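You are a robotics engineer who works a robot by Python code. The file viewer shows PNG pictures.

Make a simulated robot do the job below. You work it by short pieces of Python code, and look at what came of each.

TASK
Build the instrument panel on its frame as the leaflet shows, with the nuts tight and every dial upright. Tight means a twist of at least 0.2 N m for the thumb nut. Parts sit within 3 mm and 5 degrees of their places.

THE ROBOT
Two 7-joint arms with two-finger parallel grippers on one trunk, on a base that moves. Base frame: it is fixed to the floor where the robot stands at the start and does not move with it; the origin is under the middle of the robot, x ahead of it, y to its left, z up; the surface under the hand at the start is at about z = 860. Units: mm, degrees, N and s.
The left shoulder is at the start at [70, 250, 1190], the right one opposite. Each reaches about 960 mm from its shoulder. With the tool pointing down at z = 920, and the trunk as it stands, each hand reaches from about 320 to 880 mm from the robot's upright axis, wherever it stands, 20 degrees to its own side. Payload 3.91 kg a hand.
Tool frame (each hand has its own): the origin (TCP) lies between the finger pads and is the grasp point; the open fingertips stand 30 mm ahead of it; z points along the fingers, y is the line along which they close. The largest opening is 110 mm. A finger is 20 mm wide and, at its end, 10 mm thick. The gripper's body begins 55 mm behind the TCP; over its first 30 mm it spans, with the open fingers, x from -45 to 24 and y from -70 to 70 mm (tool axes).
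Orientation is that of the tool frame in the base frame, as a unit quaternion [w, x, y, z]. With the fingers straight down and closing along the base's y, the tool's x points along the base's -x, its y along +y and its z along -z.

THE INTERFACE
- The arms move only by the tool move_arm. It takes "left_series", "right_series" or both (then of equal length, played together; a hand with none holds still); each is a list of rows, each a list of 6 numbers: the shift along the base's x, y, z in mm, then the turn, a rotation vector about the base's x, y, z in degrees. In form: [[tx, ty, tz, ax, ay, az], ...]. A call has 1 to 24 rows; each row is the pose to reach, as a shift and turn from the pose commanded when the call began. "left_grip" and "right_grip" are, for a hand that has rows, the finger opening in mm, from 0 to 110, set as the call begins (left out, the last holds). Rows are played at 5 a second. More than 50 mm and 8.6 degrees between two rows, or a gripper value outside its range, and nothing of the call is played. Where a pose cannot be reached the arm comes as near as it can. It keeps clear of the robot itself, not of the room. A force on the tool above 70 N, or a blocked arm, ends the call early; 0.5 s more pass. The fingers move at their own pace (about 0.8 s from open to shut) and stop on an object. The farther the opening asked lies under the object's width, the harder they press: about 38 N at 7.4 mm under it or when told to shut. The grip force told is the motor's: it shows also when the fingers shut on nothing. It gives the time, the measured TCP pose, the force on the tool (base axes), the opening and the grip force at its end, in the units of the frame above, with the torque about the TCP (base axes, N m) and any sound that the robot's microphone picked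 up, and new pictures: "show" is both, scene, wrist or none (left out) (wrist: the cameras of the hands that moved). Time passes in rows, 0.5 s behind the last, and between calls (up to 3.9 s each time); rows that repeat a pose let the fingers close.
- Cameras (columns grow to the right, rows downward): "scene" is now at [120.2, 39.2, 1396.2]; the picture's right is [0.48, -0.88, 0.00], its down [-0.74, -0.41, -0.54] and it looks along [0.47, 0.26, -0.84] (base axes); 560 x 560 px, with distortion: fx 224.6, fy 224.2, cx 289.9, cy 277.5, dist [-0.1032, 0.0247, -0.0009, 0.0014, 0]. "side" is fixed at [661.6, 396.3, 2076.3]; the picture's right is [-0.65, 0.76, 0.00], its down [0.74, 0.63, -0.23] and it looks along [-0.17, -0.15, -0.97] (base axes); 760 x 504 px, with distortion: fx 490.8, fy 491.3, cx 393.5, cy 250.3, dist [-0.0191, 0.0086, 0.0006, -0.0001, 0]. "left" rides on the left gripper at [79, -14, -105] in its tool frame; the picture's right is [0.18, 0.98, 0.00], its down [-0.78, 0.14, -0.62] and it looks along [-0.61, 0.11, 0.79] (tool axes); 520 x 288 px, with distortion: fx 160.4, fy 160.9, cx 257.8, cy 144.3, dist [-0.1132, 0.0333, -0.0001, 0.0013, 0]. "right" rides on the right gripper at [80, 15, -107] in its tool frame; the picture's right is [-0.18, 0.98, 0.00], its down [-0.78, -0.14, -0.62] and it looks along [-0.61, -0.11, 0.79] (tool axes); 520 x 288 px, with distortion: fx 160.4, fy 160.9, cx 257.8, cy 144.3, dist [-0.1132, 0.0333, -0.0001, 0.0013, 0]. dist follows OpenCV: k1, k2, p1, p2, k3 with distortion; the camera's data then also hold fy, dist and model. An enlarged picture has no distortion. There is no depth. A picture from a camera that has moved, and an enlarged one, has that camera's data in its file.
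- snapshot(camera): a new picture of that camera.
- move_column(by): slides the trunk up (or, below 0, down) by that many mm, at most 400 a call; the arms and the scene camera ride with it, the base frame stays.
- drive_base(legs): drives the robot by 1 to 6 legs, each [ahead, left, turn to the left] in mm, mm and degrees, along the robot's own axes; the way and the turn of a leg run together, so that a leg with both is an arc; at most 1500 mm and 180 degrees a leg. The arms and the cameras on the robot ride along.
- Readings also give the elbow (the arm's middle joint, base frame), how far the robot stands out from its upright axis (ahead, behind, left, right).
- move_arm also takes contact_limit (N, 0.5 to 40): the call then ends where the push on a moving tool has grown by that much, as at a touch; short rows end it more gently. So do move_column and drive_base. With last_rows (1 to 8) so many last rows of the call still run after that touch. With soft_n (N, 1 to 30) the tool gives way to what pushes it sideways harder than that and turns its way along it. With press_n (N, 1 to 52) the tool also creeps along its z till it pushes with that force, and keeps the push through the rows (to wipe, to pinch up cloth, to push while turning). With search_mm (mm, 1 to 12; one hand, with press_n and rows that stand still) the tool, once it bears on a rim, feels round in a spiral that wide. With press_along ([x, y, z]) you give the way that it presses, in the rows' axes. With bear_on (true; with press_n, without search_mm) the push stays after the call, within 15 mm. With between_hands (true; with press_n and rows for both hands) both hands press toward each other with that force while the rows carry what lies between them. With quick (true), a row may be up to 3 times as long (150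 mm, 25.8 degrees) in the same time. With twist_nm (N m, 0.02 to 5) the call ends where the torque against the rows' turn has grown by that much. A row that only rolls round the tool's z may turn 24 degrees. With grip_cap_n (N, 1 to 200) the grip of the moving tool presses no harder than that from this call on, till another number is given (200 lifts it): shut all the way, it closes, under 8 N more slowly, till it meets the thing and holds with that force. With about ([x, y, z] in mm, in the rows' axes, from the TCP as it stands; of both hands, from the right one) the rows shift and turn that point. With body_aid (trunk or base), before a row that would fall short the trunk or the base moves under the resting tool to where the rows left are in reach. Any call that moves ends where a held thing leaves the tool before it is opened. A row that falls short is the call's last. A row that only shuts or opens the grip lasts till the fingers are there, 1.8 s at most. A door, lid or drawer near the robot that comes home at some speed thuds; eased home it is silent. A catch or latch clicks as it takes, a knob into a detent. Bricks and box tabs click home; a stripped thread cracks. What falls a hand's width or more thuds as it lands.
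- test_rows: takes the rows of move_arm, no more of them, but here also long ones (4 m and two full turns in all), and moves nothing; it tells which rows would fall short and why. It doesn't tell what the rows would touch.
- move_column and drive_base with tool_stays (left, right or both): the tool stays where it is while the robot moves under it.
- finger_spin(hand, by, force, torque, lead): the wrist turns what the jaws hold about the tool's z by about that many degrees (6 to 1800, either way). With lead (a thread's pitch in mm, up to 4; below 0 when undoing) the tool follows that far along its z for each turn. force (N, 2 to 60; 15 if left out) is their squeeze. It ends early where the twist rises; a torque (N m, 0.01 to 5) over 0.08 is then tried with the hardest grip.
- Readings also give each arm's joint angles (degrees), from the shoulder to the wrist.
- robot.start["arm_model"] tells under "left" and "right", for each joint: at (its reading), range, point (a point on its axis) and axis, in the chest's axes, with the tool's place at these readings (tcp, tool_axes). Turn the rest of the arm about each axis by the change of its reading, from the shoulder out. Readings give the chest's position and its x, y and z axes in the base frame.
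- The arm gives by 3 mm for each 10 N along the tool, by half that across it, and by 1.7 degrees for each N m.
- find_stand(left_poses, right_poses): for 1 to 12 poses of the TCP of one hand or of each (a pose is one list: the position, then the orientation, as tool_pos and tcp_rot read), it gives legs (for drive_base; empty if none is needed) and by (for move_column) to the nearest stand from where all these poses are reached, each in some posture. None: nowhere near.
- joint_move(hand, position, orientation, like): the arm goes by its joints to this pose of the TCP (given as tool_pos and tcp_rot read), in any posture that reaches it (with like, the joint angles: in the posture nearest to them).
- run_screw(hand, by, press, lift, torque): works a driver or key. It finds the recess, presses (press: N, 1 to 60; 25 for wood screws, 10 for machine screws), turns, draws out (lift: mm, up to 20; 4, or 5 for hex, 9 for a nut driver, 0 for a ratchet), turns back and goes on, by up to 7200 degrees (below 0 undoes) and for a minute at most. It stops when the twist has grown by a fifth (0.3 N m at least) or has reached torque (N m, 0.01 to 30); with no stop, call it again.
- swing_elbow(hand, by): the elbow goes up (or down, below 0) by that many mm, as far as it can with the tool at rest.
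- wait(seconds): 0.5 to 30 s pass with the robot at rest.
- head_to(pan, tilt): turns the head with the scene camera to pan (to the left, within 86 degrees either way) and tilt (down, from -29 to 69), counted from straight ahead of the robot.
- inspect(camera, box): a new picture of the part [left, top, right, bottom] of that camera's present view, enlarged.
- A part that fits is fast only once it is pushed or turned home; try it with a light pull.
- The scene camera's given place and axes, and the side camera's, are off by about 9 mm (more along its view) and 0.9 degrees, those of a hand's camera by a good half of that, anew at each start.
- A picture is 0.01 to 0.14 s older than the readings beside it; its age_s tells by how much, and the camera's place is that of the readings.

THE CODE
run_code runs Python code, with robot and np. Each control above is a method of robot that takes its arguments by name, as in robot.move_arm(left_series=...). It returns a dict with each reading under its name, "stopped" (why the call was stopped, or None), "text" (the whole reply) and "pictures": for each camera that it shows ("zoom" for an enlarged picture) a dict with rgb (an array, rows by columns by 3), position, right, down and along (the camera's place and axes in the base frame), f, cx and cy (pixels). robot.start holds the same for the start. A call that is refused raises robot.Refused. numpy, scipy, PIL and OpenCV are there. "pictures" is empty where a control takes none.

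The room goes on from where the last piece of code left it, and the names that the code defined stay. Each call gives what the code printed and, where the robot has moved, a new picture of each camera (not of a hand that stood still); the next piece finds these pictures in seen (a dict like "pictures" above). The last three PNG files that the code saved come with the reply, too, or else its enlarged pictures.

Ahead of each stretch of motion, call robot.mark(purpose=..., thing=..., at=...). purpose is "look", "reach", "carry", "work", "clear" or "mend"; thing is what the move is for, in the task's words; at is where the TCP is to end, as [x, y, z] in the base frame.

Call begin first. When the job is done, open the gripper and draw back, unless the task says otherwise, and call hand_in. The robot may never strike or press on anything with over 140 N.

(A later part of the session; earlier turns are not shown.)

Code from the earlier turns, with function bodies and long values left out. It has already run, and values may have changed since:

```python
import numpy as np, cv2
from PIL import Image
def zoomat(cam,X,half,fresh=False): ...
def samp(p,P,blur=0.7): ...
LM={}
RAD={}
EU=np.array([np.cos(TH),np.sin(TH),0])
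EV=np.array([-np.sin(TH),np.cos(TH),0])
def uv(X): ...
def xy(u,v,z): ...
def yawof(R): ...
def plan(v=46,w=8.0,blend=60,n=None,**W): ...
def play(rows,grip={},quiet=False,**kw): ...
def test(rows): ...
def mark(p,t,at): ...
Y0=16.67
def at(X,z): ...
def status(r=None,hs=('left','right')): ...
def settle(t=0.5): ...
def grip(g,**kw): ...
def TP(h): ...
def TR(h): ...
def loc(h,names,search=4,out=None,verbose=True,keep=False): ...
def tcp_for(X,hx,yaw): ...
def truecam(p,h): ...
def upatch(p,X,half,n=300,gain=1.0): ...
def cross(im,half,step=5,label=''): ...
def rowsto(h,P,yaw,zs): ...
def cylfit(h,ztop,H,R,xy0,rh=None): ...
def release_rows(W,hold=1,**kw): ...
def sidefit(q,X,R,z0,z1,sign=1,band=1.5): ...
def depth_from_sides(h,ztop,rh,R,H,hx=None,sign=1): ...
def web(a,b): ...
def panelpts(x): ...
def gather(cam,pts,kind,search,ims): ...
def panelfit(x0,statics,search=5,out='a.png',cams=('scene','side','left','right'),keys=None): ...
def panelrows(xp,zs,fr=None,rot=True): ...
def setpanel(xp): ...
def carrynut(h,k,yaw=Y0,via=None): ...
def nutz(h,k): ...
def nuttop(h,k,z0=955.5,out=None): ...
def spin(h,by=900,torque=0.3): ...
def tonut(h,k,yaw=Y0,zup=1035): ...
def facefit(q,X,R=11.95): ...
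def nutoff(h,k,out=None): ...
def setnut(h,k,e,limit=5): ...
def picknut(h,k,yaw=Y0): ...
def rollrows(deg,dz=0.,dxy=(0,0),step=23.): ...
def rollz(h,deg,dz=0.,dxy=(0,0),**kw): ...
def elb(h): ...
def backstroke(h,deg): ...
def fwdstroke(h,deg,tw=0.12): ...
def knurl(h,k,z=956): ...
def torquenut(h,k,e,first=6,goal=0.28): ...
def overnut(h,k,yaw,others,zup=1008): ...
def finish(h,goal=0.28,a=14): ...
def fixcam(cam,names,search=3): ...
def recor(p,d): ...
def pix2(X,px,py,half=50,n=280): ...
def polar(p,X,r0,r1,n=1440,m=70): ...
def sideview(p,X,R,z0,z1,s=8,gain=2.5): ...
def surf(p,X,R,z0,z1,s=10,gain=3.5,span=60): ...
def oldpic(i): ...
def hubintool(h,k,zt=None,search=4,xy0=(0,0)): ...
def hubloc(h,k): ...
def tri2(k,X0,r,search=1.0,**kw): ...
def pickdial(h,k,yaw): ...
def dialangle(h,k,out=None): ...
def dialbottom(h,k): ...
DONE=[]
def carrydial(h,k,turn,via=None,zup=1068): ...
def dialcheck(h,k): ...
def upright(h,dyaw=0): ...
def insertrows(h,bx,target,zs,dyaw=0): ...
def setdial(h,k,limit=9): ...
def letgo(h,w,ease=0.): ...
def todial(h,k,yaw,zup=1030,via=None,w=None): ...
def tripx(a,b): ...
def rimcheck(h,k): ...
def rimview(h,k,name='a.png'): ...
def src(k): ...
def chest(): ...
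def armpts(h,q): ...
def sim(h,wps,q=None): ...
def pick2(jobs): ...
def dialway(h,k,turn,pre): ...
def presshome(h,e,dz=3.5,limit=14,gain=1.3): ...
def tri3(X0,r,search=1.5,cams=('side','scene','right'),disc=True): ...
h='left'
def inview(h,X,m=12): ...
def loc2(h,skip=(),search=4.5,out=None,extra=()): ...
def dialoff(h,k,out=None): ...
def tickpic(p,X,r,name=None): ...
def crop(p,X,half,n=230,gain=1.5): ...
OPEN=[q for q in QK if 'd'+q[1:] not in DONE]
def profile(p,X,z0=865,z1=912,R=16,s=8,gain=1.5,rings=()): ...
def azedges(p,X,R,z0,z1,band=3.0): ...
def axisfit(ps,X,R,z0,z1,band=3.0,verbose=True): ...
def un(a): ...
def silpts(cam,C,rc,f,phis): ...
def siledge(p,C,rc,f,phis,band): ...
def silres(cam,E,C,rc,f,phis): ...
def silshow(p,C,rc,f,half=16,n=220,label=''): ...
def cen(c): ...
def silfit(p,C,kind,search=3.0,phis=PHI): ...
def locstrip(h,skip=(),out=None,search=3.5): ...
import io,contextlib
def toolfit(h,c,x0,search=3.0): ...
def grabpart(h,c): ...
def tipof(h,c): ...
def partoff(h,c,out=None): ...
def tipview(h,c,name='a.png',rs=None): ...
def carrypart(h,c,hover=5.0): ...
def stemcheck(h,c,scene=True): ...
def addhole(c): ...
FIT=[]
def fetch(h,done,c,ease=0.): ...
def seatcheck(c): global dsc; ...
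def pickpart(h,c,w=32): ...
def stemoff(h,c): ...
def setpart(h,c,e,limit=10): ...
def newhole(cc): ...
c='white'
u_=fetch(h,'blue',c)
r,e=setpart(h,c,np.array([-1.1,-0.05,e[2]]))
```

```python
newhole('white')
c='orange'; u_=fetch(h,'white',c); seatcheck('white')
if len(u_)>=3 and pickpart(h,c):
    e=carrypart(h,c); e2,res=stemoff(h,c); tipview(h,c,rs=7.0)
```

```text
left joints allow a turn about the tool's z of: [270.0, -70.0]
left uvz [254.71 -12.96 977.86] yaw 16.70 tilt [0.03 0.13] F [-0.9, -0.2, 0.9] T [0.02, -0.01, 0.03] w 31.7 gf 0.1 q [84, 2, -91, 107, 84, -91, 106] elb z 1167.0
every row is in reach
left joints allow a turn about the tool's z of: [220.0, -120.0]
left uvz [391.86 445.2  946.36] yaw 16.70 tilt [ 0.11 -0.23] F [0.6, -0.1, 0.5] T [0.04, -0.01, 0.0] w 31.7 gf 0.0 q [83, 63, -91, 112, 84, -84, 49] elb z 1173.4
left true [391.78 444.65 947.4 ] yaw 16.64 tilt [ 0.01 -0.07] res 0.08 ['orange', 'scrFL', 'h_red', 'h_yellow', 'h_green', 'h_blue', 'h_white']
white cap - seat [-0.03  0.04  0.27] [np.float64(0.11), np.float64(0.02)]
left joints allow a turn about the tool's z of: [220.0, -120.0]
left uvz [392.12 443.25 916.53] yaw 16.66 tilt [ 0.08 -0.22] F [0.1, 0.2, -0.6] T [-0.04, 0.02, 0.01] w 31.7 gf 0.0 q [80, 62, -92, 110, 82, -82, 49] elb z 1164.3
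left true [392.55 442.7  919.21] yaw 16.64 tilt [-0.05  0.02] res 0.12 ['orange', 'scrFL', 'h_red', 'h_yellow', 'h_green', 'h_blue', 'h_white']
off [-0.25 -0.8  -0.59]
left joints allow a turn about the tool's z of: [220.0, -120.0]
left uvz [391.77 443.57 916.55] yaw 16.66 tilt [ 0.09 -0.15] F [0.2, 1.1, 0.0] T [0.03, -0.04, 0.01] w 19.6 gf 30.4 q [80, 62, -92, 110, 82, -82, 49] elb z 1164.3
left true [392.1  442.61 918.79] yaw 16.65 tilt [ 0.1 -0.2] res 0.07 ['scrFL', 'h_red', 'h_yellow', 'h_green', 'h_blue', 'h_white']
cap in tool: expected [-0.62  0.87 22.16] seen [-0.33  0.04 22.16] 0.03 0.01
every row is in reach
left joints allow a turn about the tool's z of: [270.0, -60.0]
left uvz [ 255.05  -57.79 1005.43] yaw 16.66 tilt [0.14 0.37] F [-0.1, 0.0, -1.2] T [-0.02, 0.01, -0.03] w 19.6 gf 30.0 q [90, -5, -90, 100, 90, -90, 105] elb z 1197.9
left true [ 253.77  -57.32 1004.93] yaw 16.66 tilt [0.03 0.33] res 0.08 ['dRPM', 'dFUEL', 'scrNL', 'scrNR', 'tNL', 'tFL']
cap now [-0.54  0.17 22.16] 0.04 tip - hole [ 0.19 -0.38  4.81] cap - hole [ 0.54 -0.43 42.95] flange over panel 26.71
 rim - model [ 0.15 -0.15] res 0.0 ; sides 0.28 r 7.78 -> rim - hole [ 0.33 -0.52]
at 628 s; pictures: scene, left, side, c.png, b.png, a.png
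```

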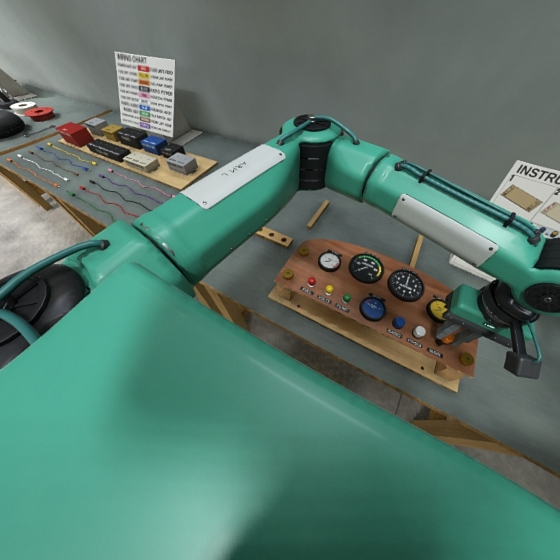

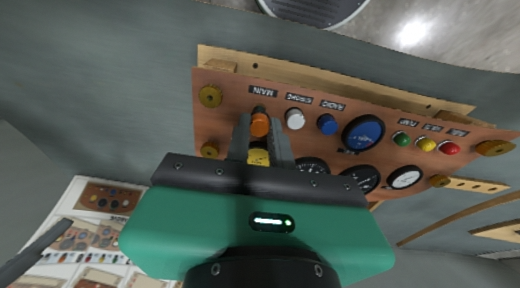

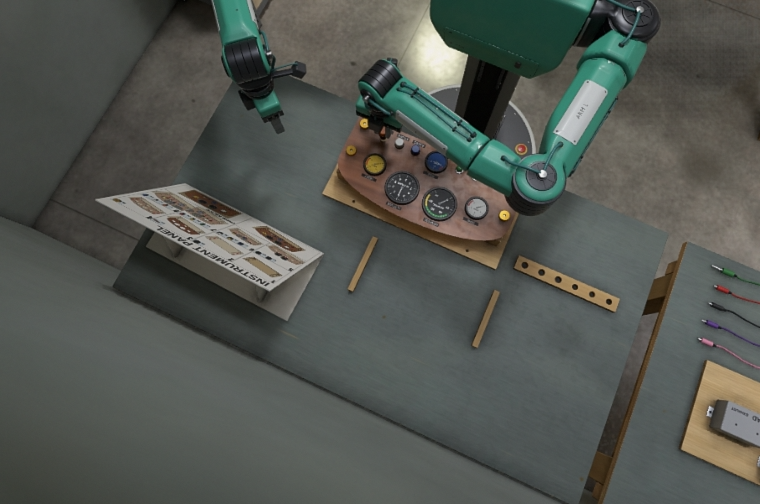

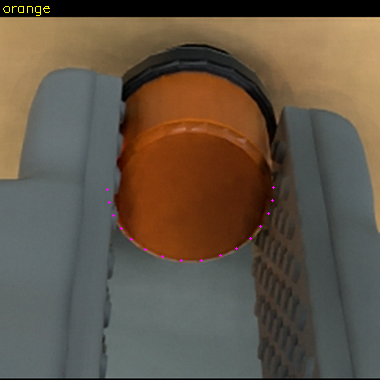

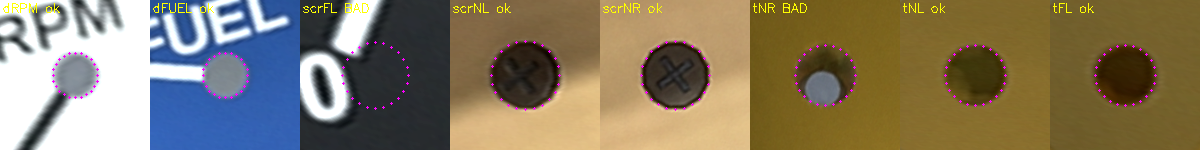

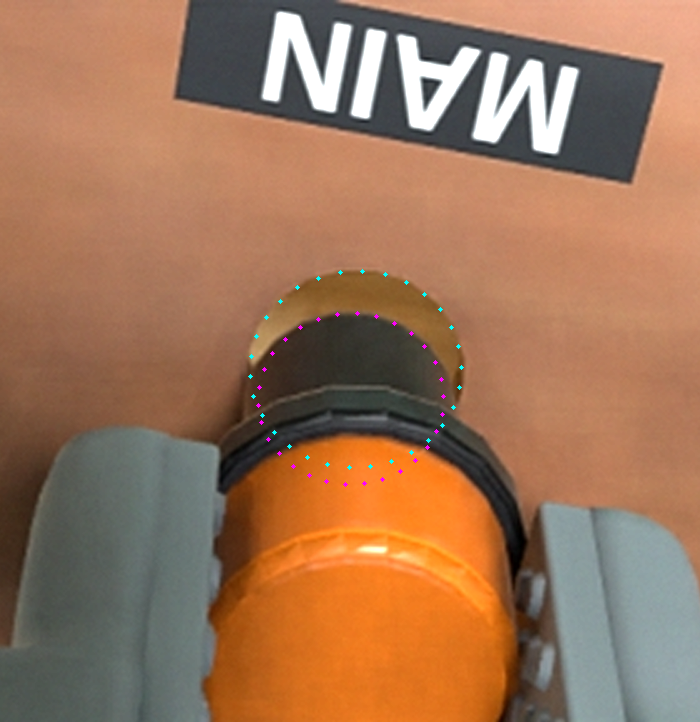

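```python
r,e=setpart(h,c,np.array([0.25,-0.45,e[2]]))
```

```text
STOPPED: stopped in row 14 (left hand): the force on the tool changed by as much as was asked; the commanded pose now lies on the row's line, as far along as the tool got
left joints allow a turn about the tool's z of: [270.0, -70.0] | heard: snap | stopped in row 14 (left hand): the force on the tool changed by as much as was asked; the commanded pose now lies on the row's line, as far along as the tool got
left uvz [254.21 -56.4  977.5 ] yaw 16.65 tilt [0.2  0.26] F [-1.7, -0.1, 0.0] T [0.04, -0.04, 0.01] w 19.6 gf 30.4 q [88, -5, -92, 100, 88, -88, 105] elb z 1183.9
left true [253.32 -56.92 978.03] yaw 16.68 tilt [0.16 0.24] res 0.04 ['dRPM', 'dFUEL', 'scrNL', 'scrNR', 'tFL']
cap now [-0.6   0.07 22.16] 0.05 tip - hole [ -0.14   0.12 -22.08] cap - hole [ 0.13  0.   16.06] flange over panel -0.18
at 632 s; pictures: scene, left, side, 2659_zoom.png, 2660_zoom.png, 2661_zoom.png
```

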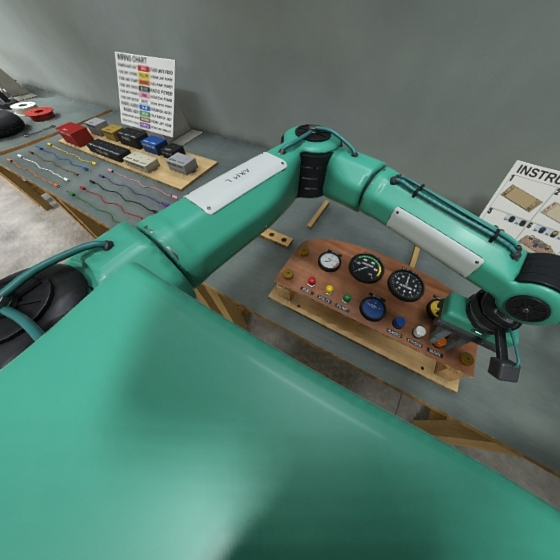

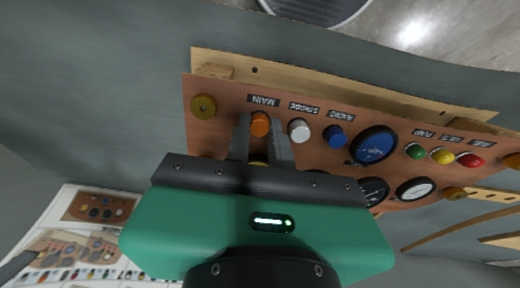

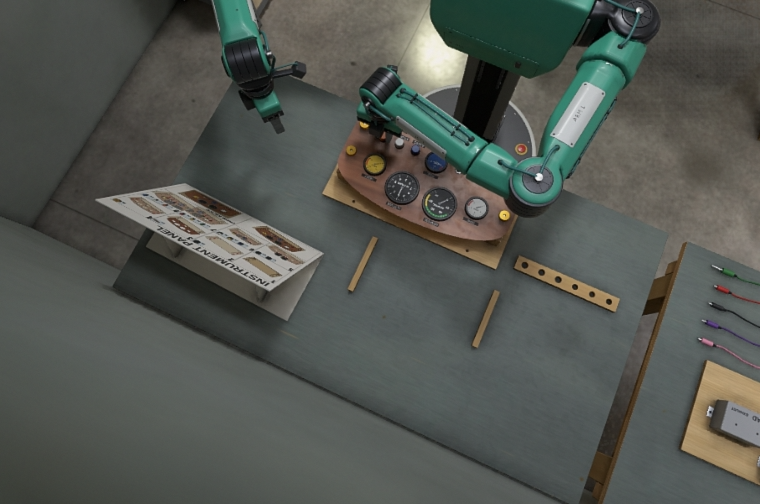

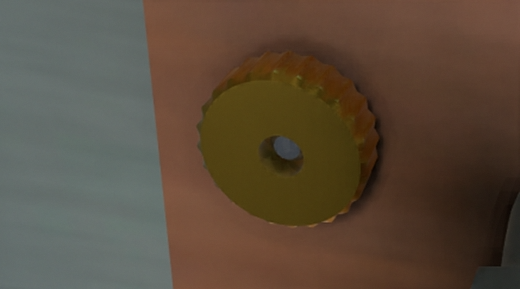

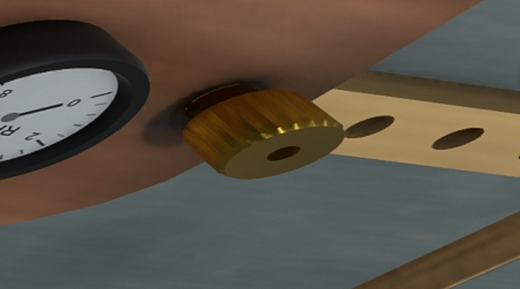

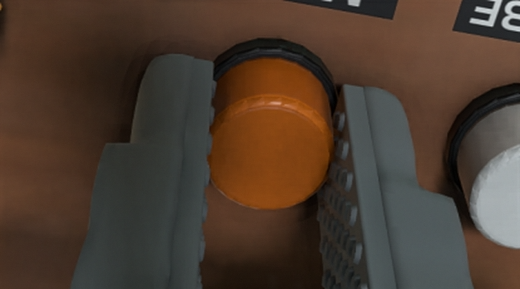

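```python
FIT.append('orange'); OPEN.remove('qB3')
mark('clear','orange button',xy(340,500,1085)); r=grip({h:34})
P=TP(h); y=yawof(TR(h))
rows=plan(blend=[35],**{h:[(at(P,1055),y),(xy(340,500,1085),Y0)]}); test(rows)
r=play(rows); r=settle()
for cc in FIT: seatcheck(cc)
for kk in DONE:
    with contextlib.redirect_stdout(io.StringIO()): X,im=tri3(LM[kk],RAD[kk],cams=('side','scene'))
    print(kk,(uv(X)-uv(LM['q'+kk[1:]])).round(2))
for kk in('tNL','tFL','tNR','tFR'):
    X,im=tri2(kk,LM[kk],RAD[kk],search=1.0,sign=1); print(kk,(uv(X)-uv(LM[kk])).round(2))
Cn=xy(310,91,940)
p=zoomat('side',Cn,270); g=np.linspace(135,-115,600); g2=np.linspace(270,-270,1296)
Pp=Cn+g[:,None,None]*EU+g2[None,:,None]*EV; Image.fromarray(np.clip(samp(p,Pp,0.3)*1.5,0,255).astype(np.uint8)).save('a.png')
p=zoomat('scene',Cn-[0,0,25],200); Image.fromarray(cv2.resize(np.clip(p['rgb']*1.4,0,255).astype(np.uint8),None,fx=2,fy=2,interpolation=cv2.INTER_CUBIC)).save('b.png')
status()
```

```text
left joints allow a turn about the tool's z of: [270.0, -70.0]
left uvz [254.45 -56.29 977.65] yaw 16.64 tilt [0.24 0.32] F [-0.4, 0.7, 0.6] T [-0.01, 0.01, 0.0] w 34.5 gf 0.1 q [88, -5, -92, 100, 88, -88, 105] elb z 1183.9
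every row is in reach
left joints allow a turn about the tool's z of: [210.0, -120.0]
left uvz [ 339.33  500.05 1085.8 ] yaw 16.69 tilt [-0.11  0.02] F [-0.3, 0.2, 0.7] T [-0.01, 0.0, 0.04] w 34.5 gf 0.0 q [93, 74, -80, 118, 97, -101, 44] elb z 1206.5
red cap - seat [ 0.05 -0.06  0.19] [np.float64(0.03), np.float64(0.04)]
yellow cap - seat [ 0.02 -0.01  0.46] [np.float64(0.02), np.float64(0.06)]
green cap - seat [ 0.1  -0.13  0.13] [np.float64(0.06), np.float64(0.05)]
blue cap - seat [ 0.64 -0.19 -0.92] [np.float64(0.22), np.float64(0.02)]
white cap - seat [-0.06  0.05  0.36] [np.float64(0.11), np.float64(0.02)]
orange cap - seat [-0.03 -0.03  0.24] [np.float64(0.03), np.float64(0.1)]
dAIR [-0.07 -0.13  8.5 ]
dALT [0.03 0.09 8.61]
dRPM [-0.05 -0.11  8.42]
dFUEL [0.09 0.03 8.33]
dHEAT [0.   0.   8.41]
tNL [ 0.08  0.01 -0.01]
tFL [-0.01 -0.05 -0.03]
tNR [0.05 0.1  0.05]
tFR [0.02 0.04 0.  ]
left uvz [ 339.43  500.02 1085.8 ] yaw 16.70 tilt [-0.12  0.02] F [-0.6, 0.1, -0.1] T [0.05, 0.0, 0.02] w 34.5 gf 0.0 q [93, 74, -80, 118, 97, -101, 44] elb z 1206.5
right uvz [ 353.28 -290.06 1075.39] yaw -23.51 tilt [0.14 0.17] F [0.1, -0.5, -0.2] T [0.01, -0.01, -0.06] w 67.3 gf 0.0 q [104, 73, -95, 114, -83, 95, -99] elb z 1229.3
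at 637 s; pictures: scene, left, side, a.png, b.png
```

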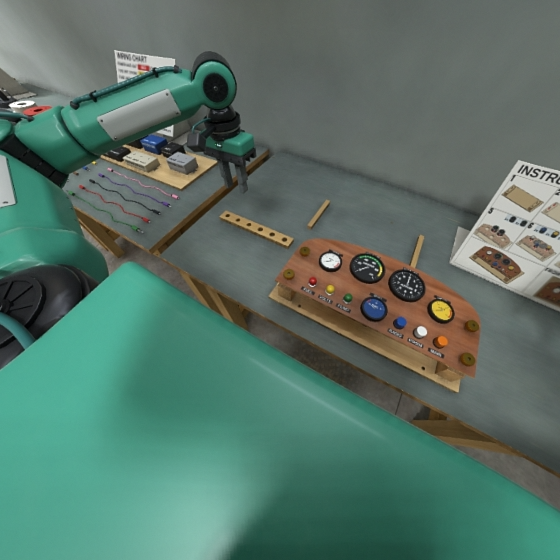

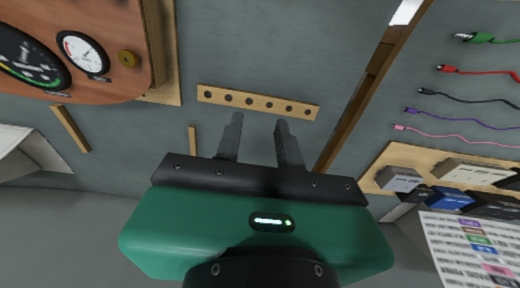

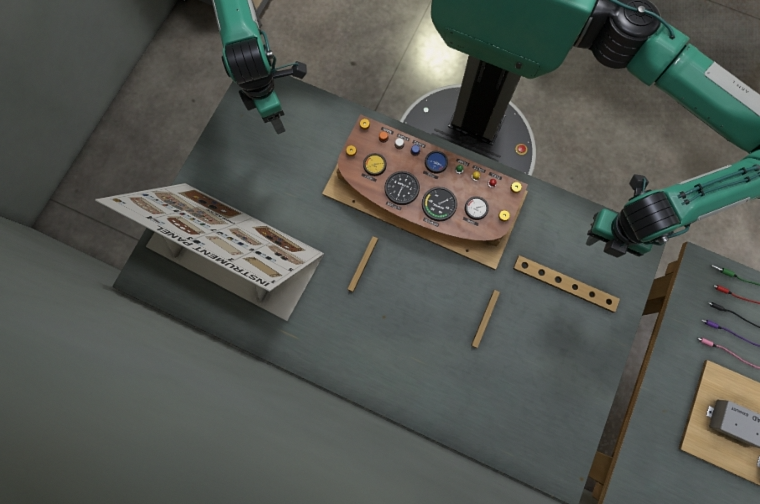

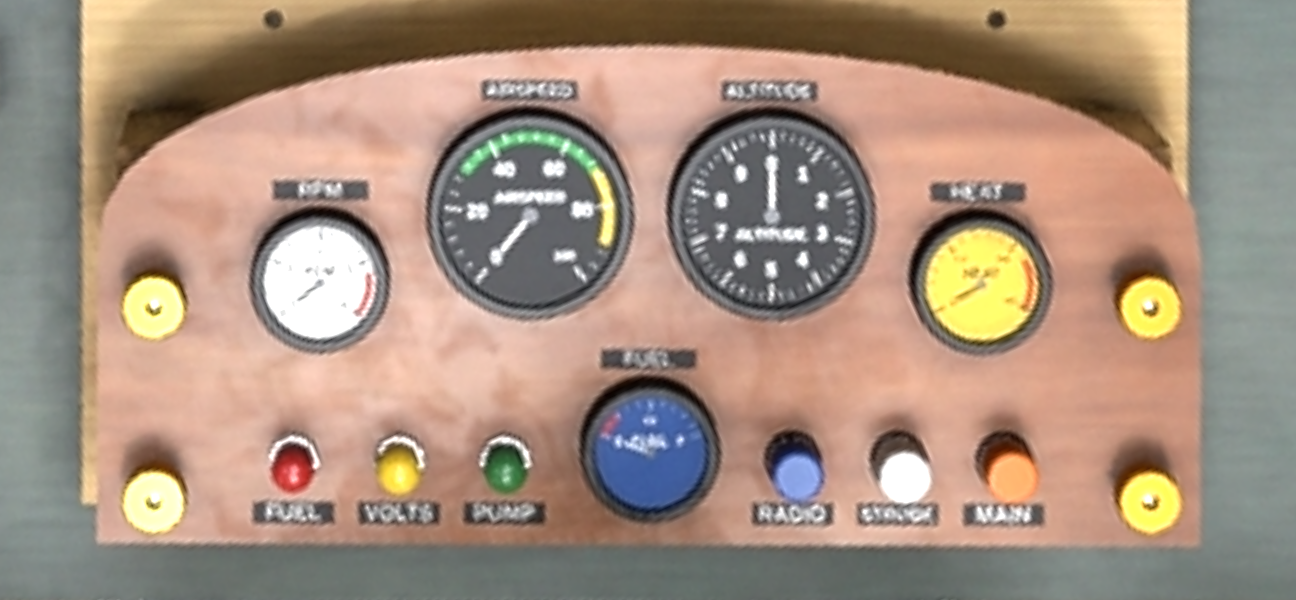

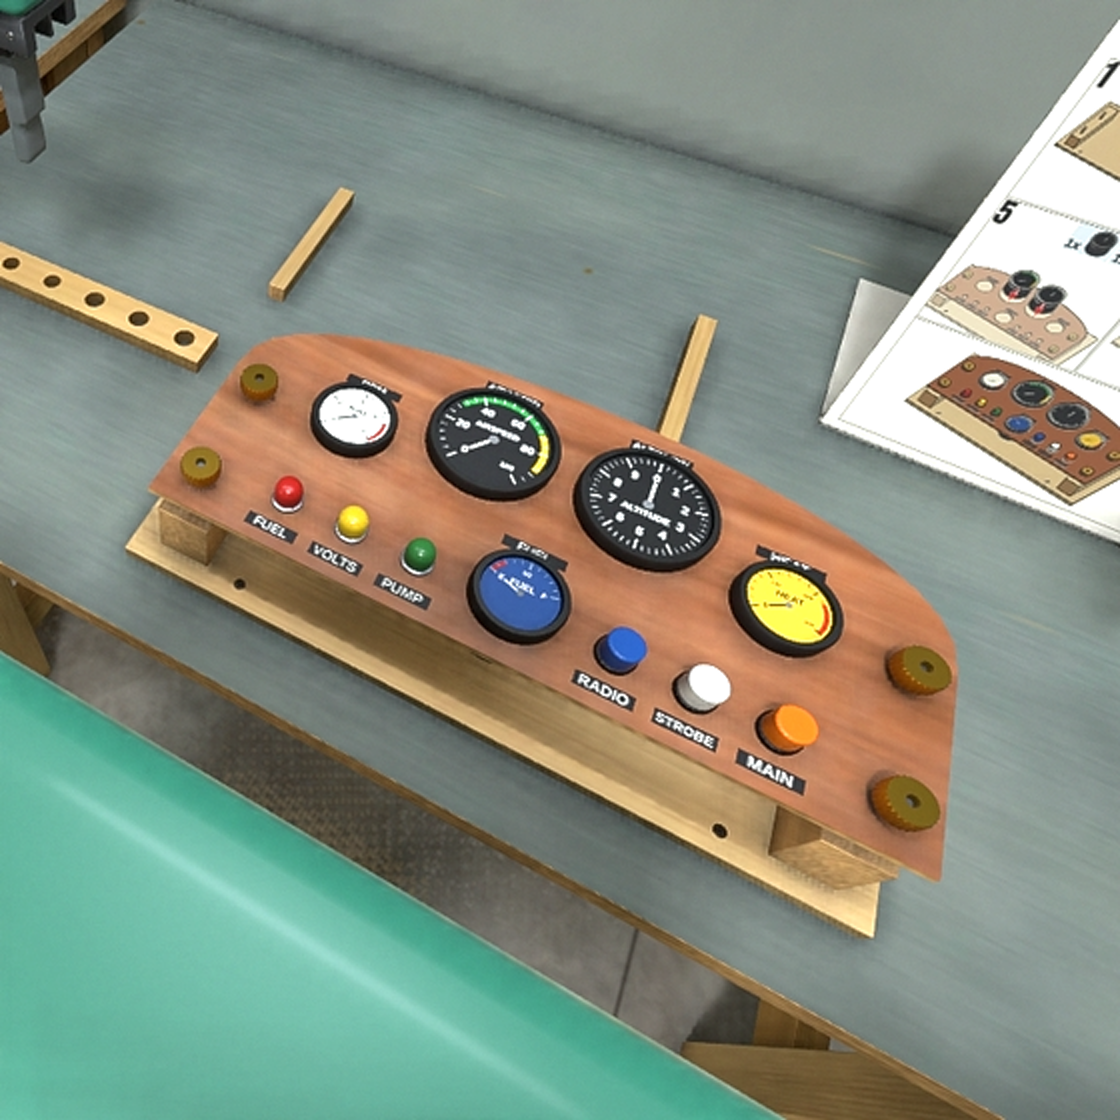

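Request:
hand_in()

```text
Handed in.
```

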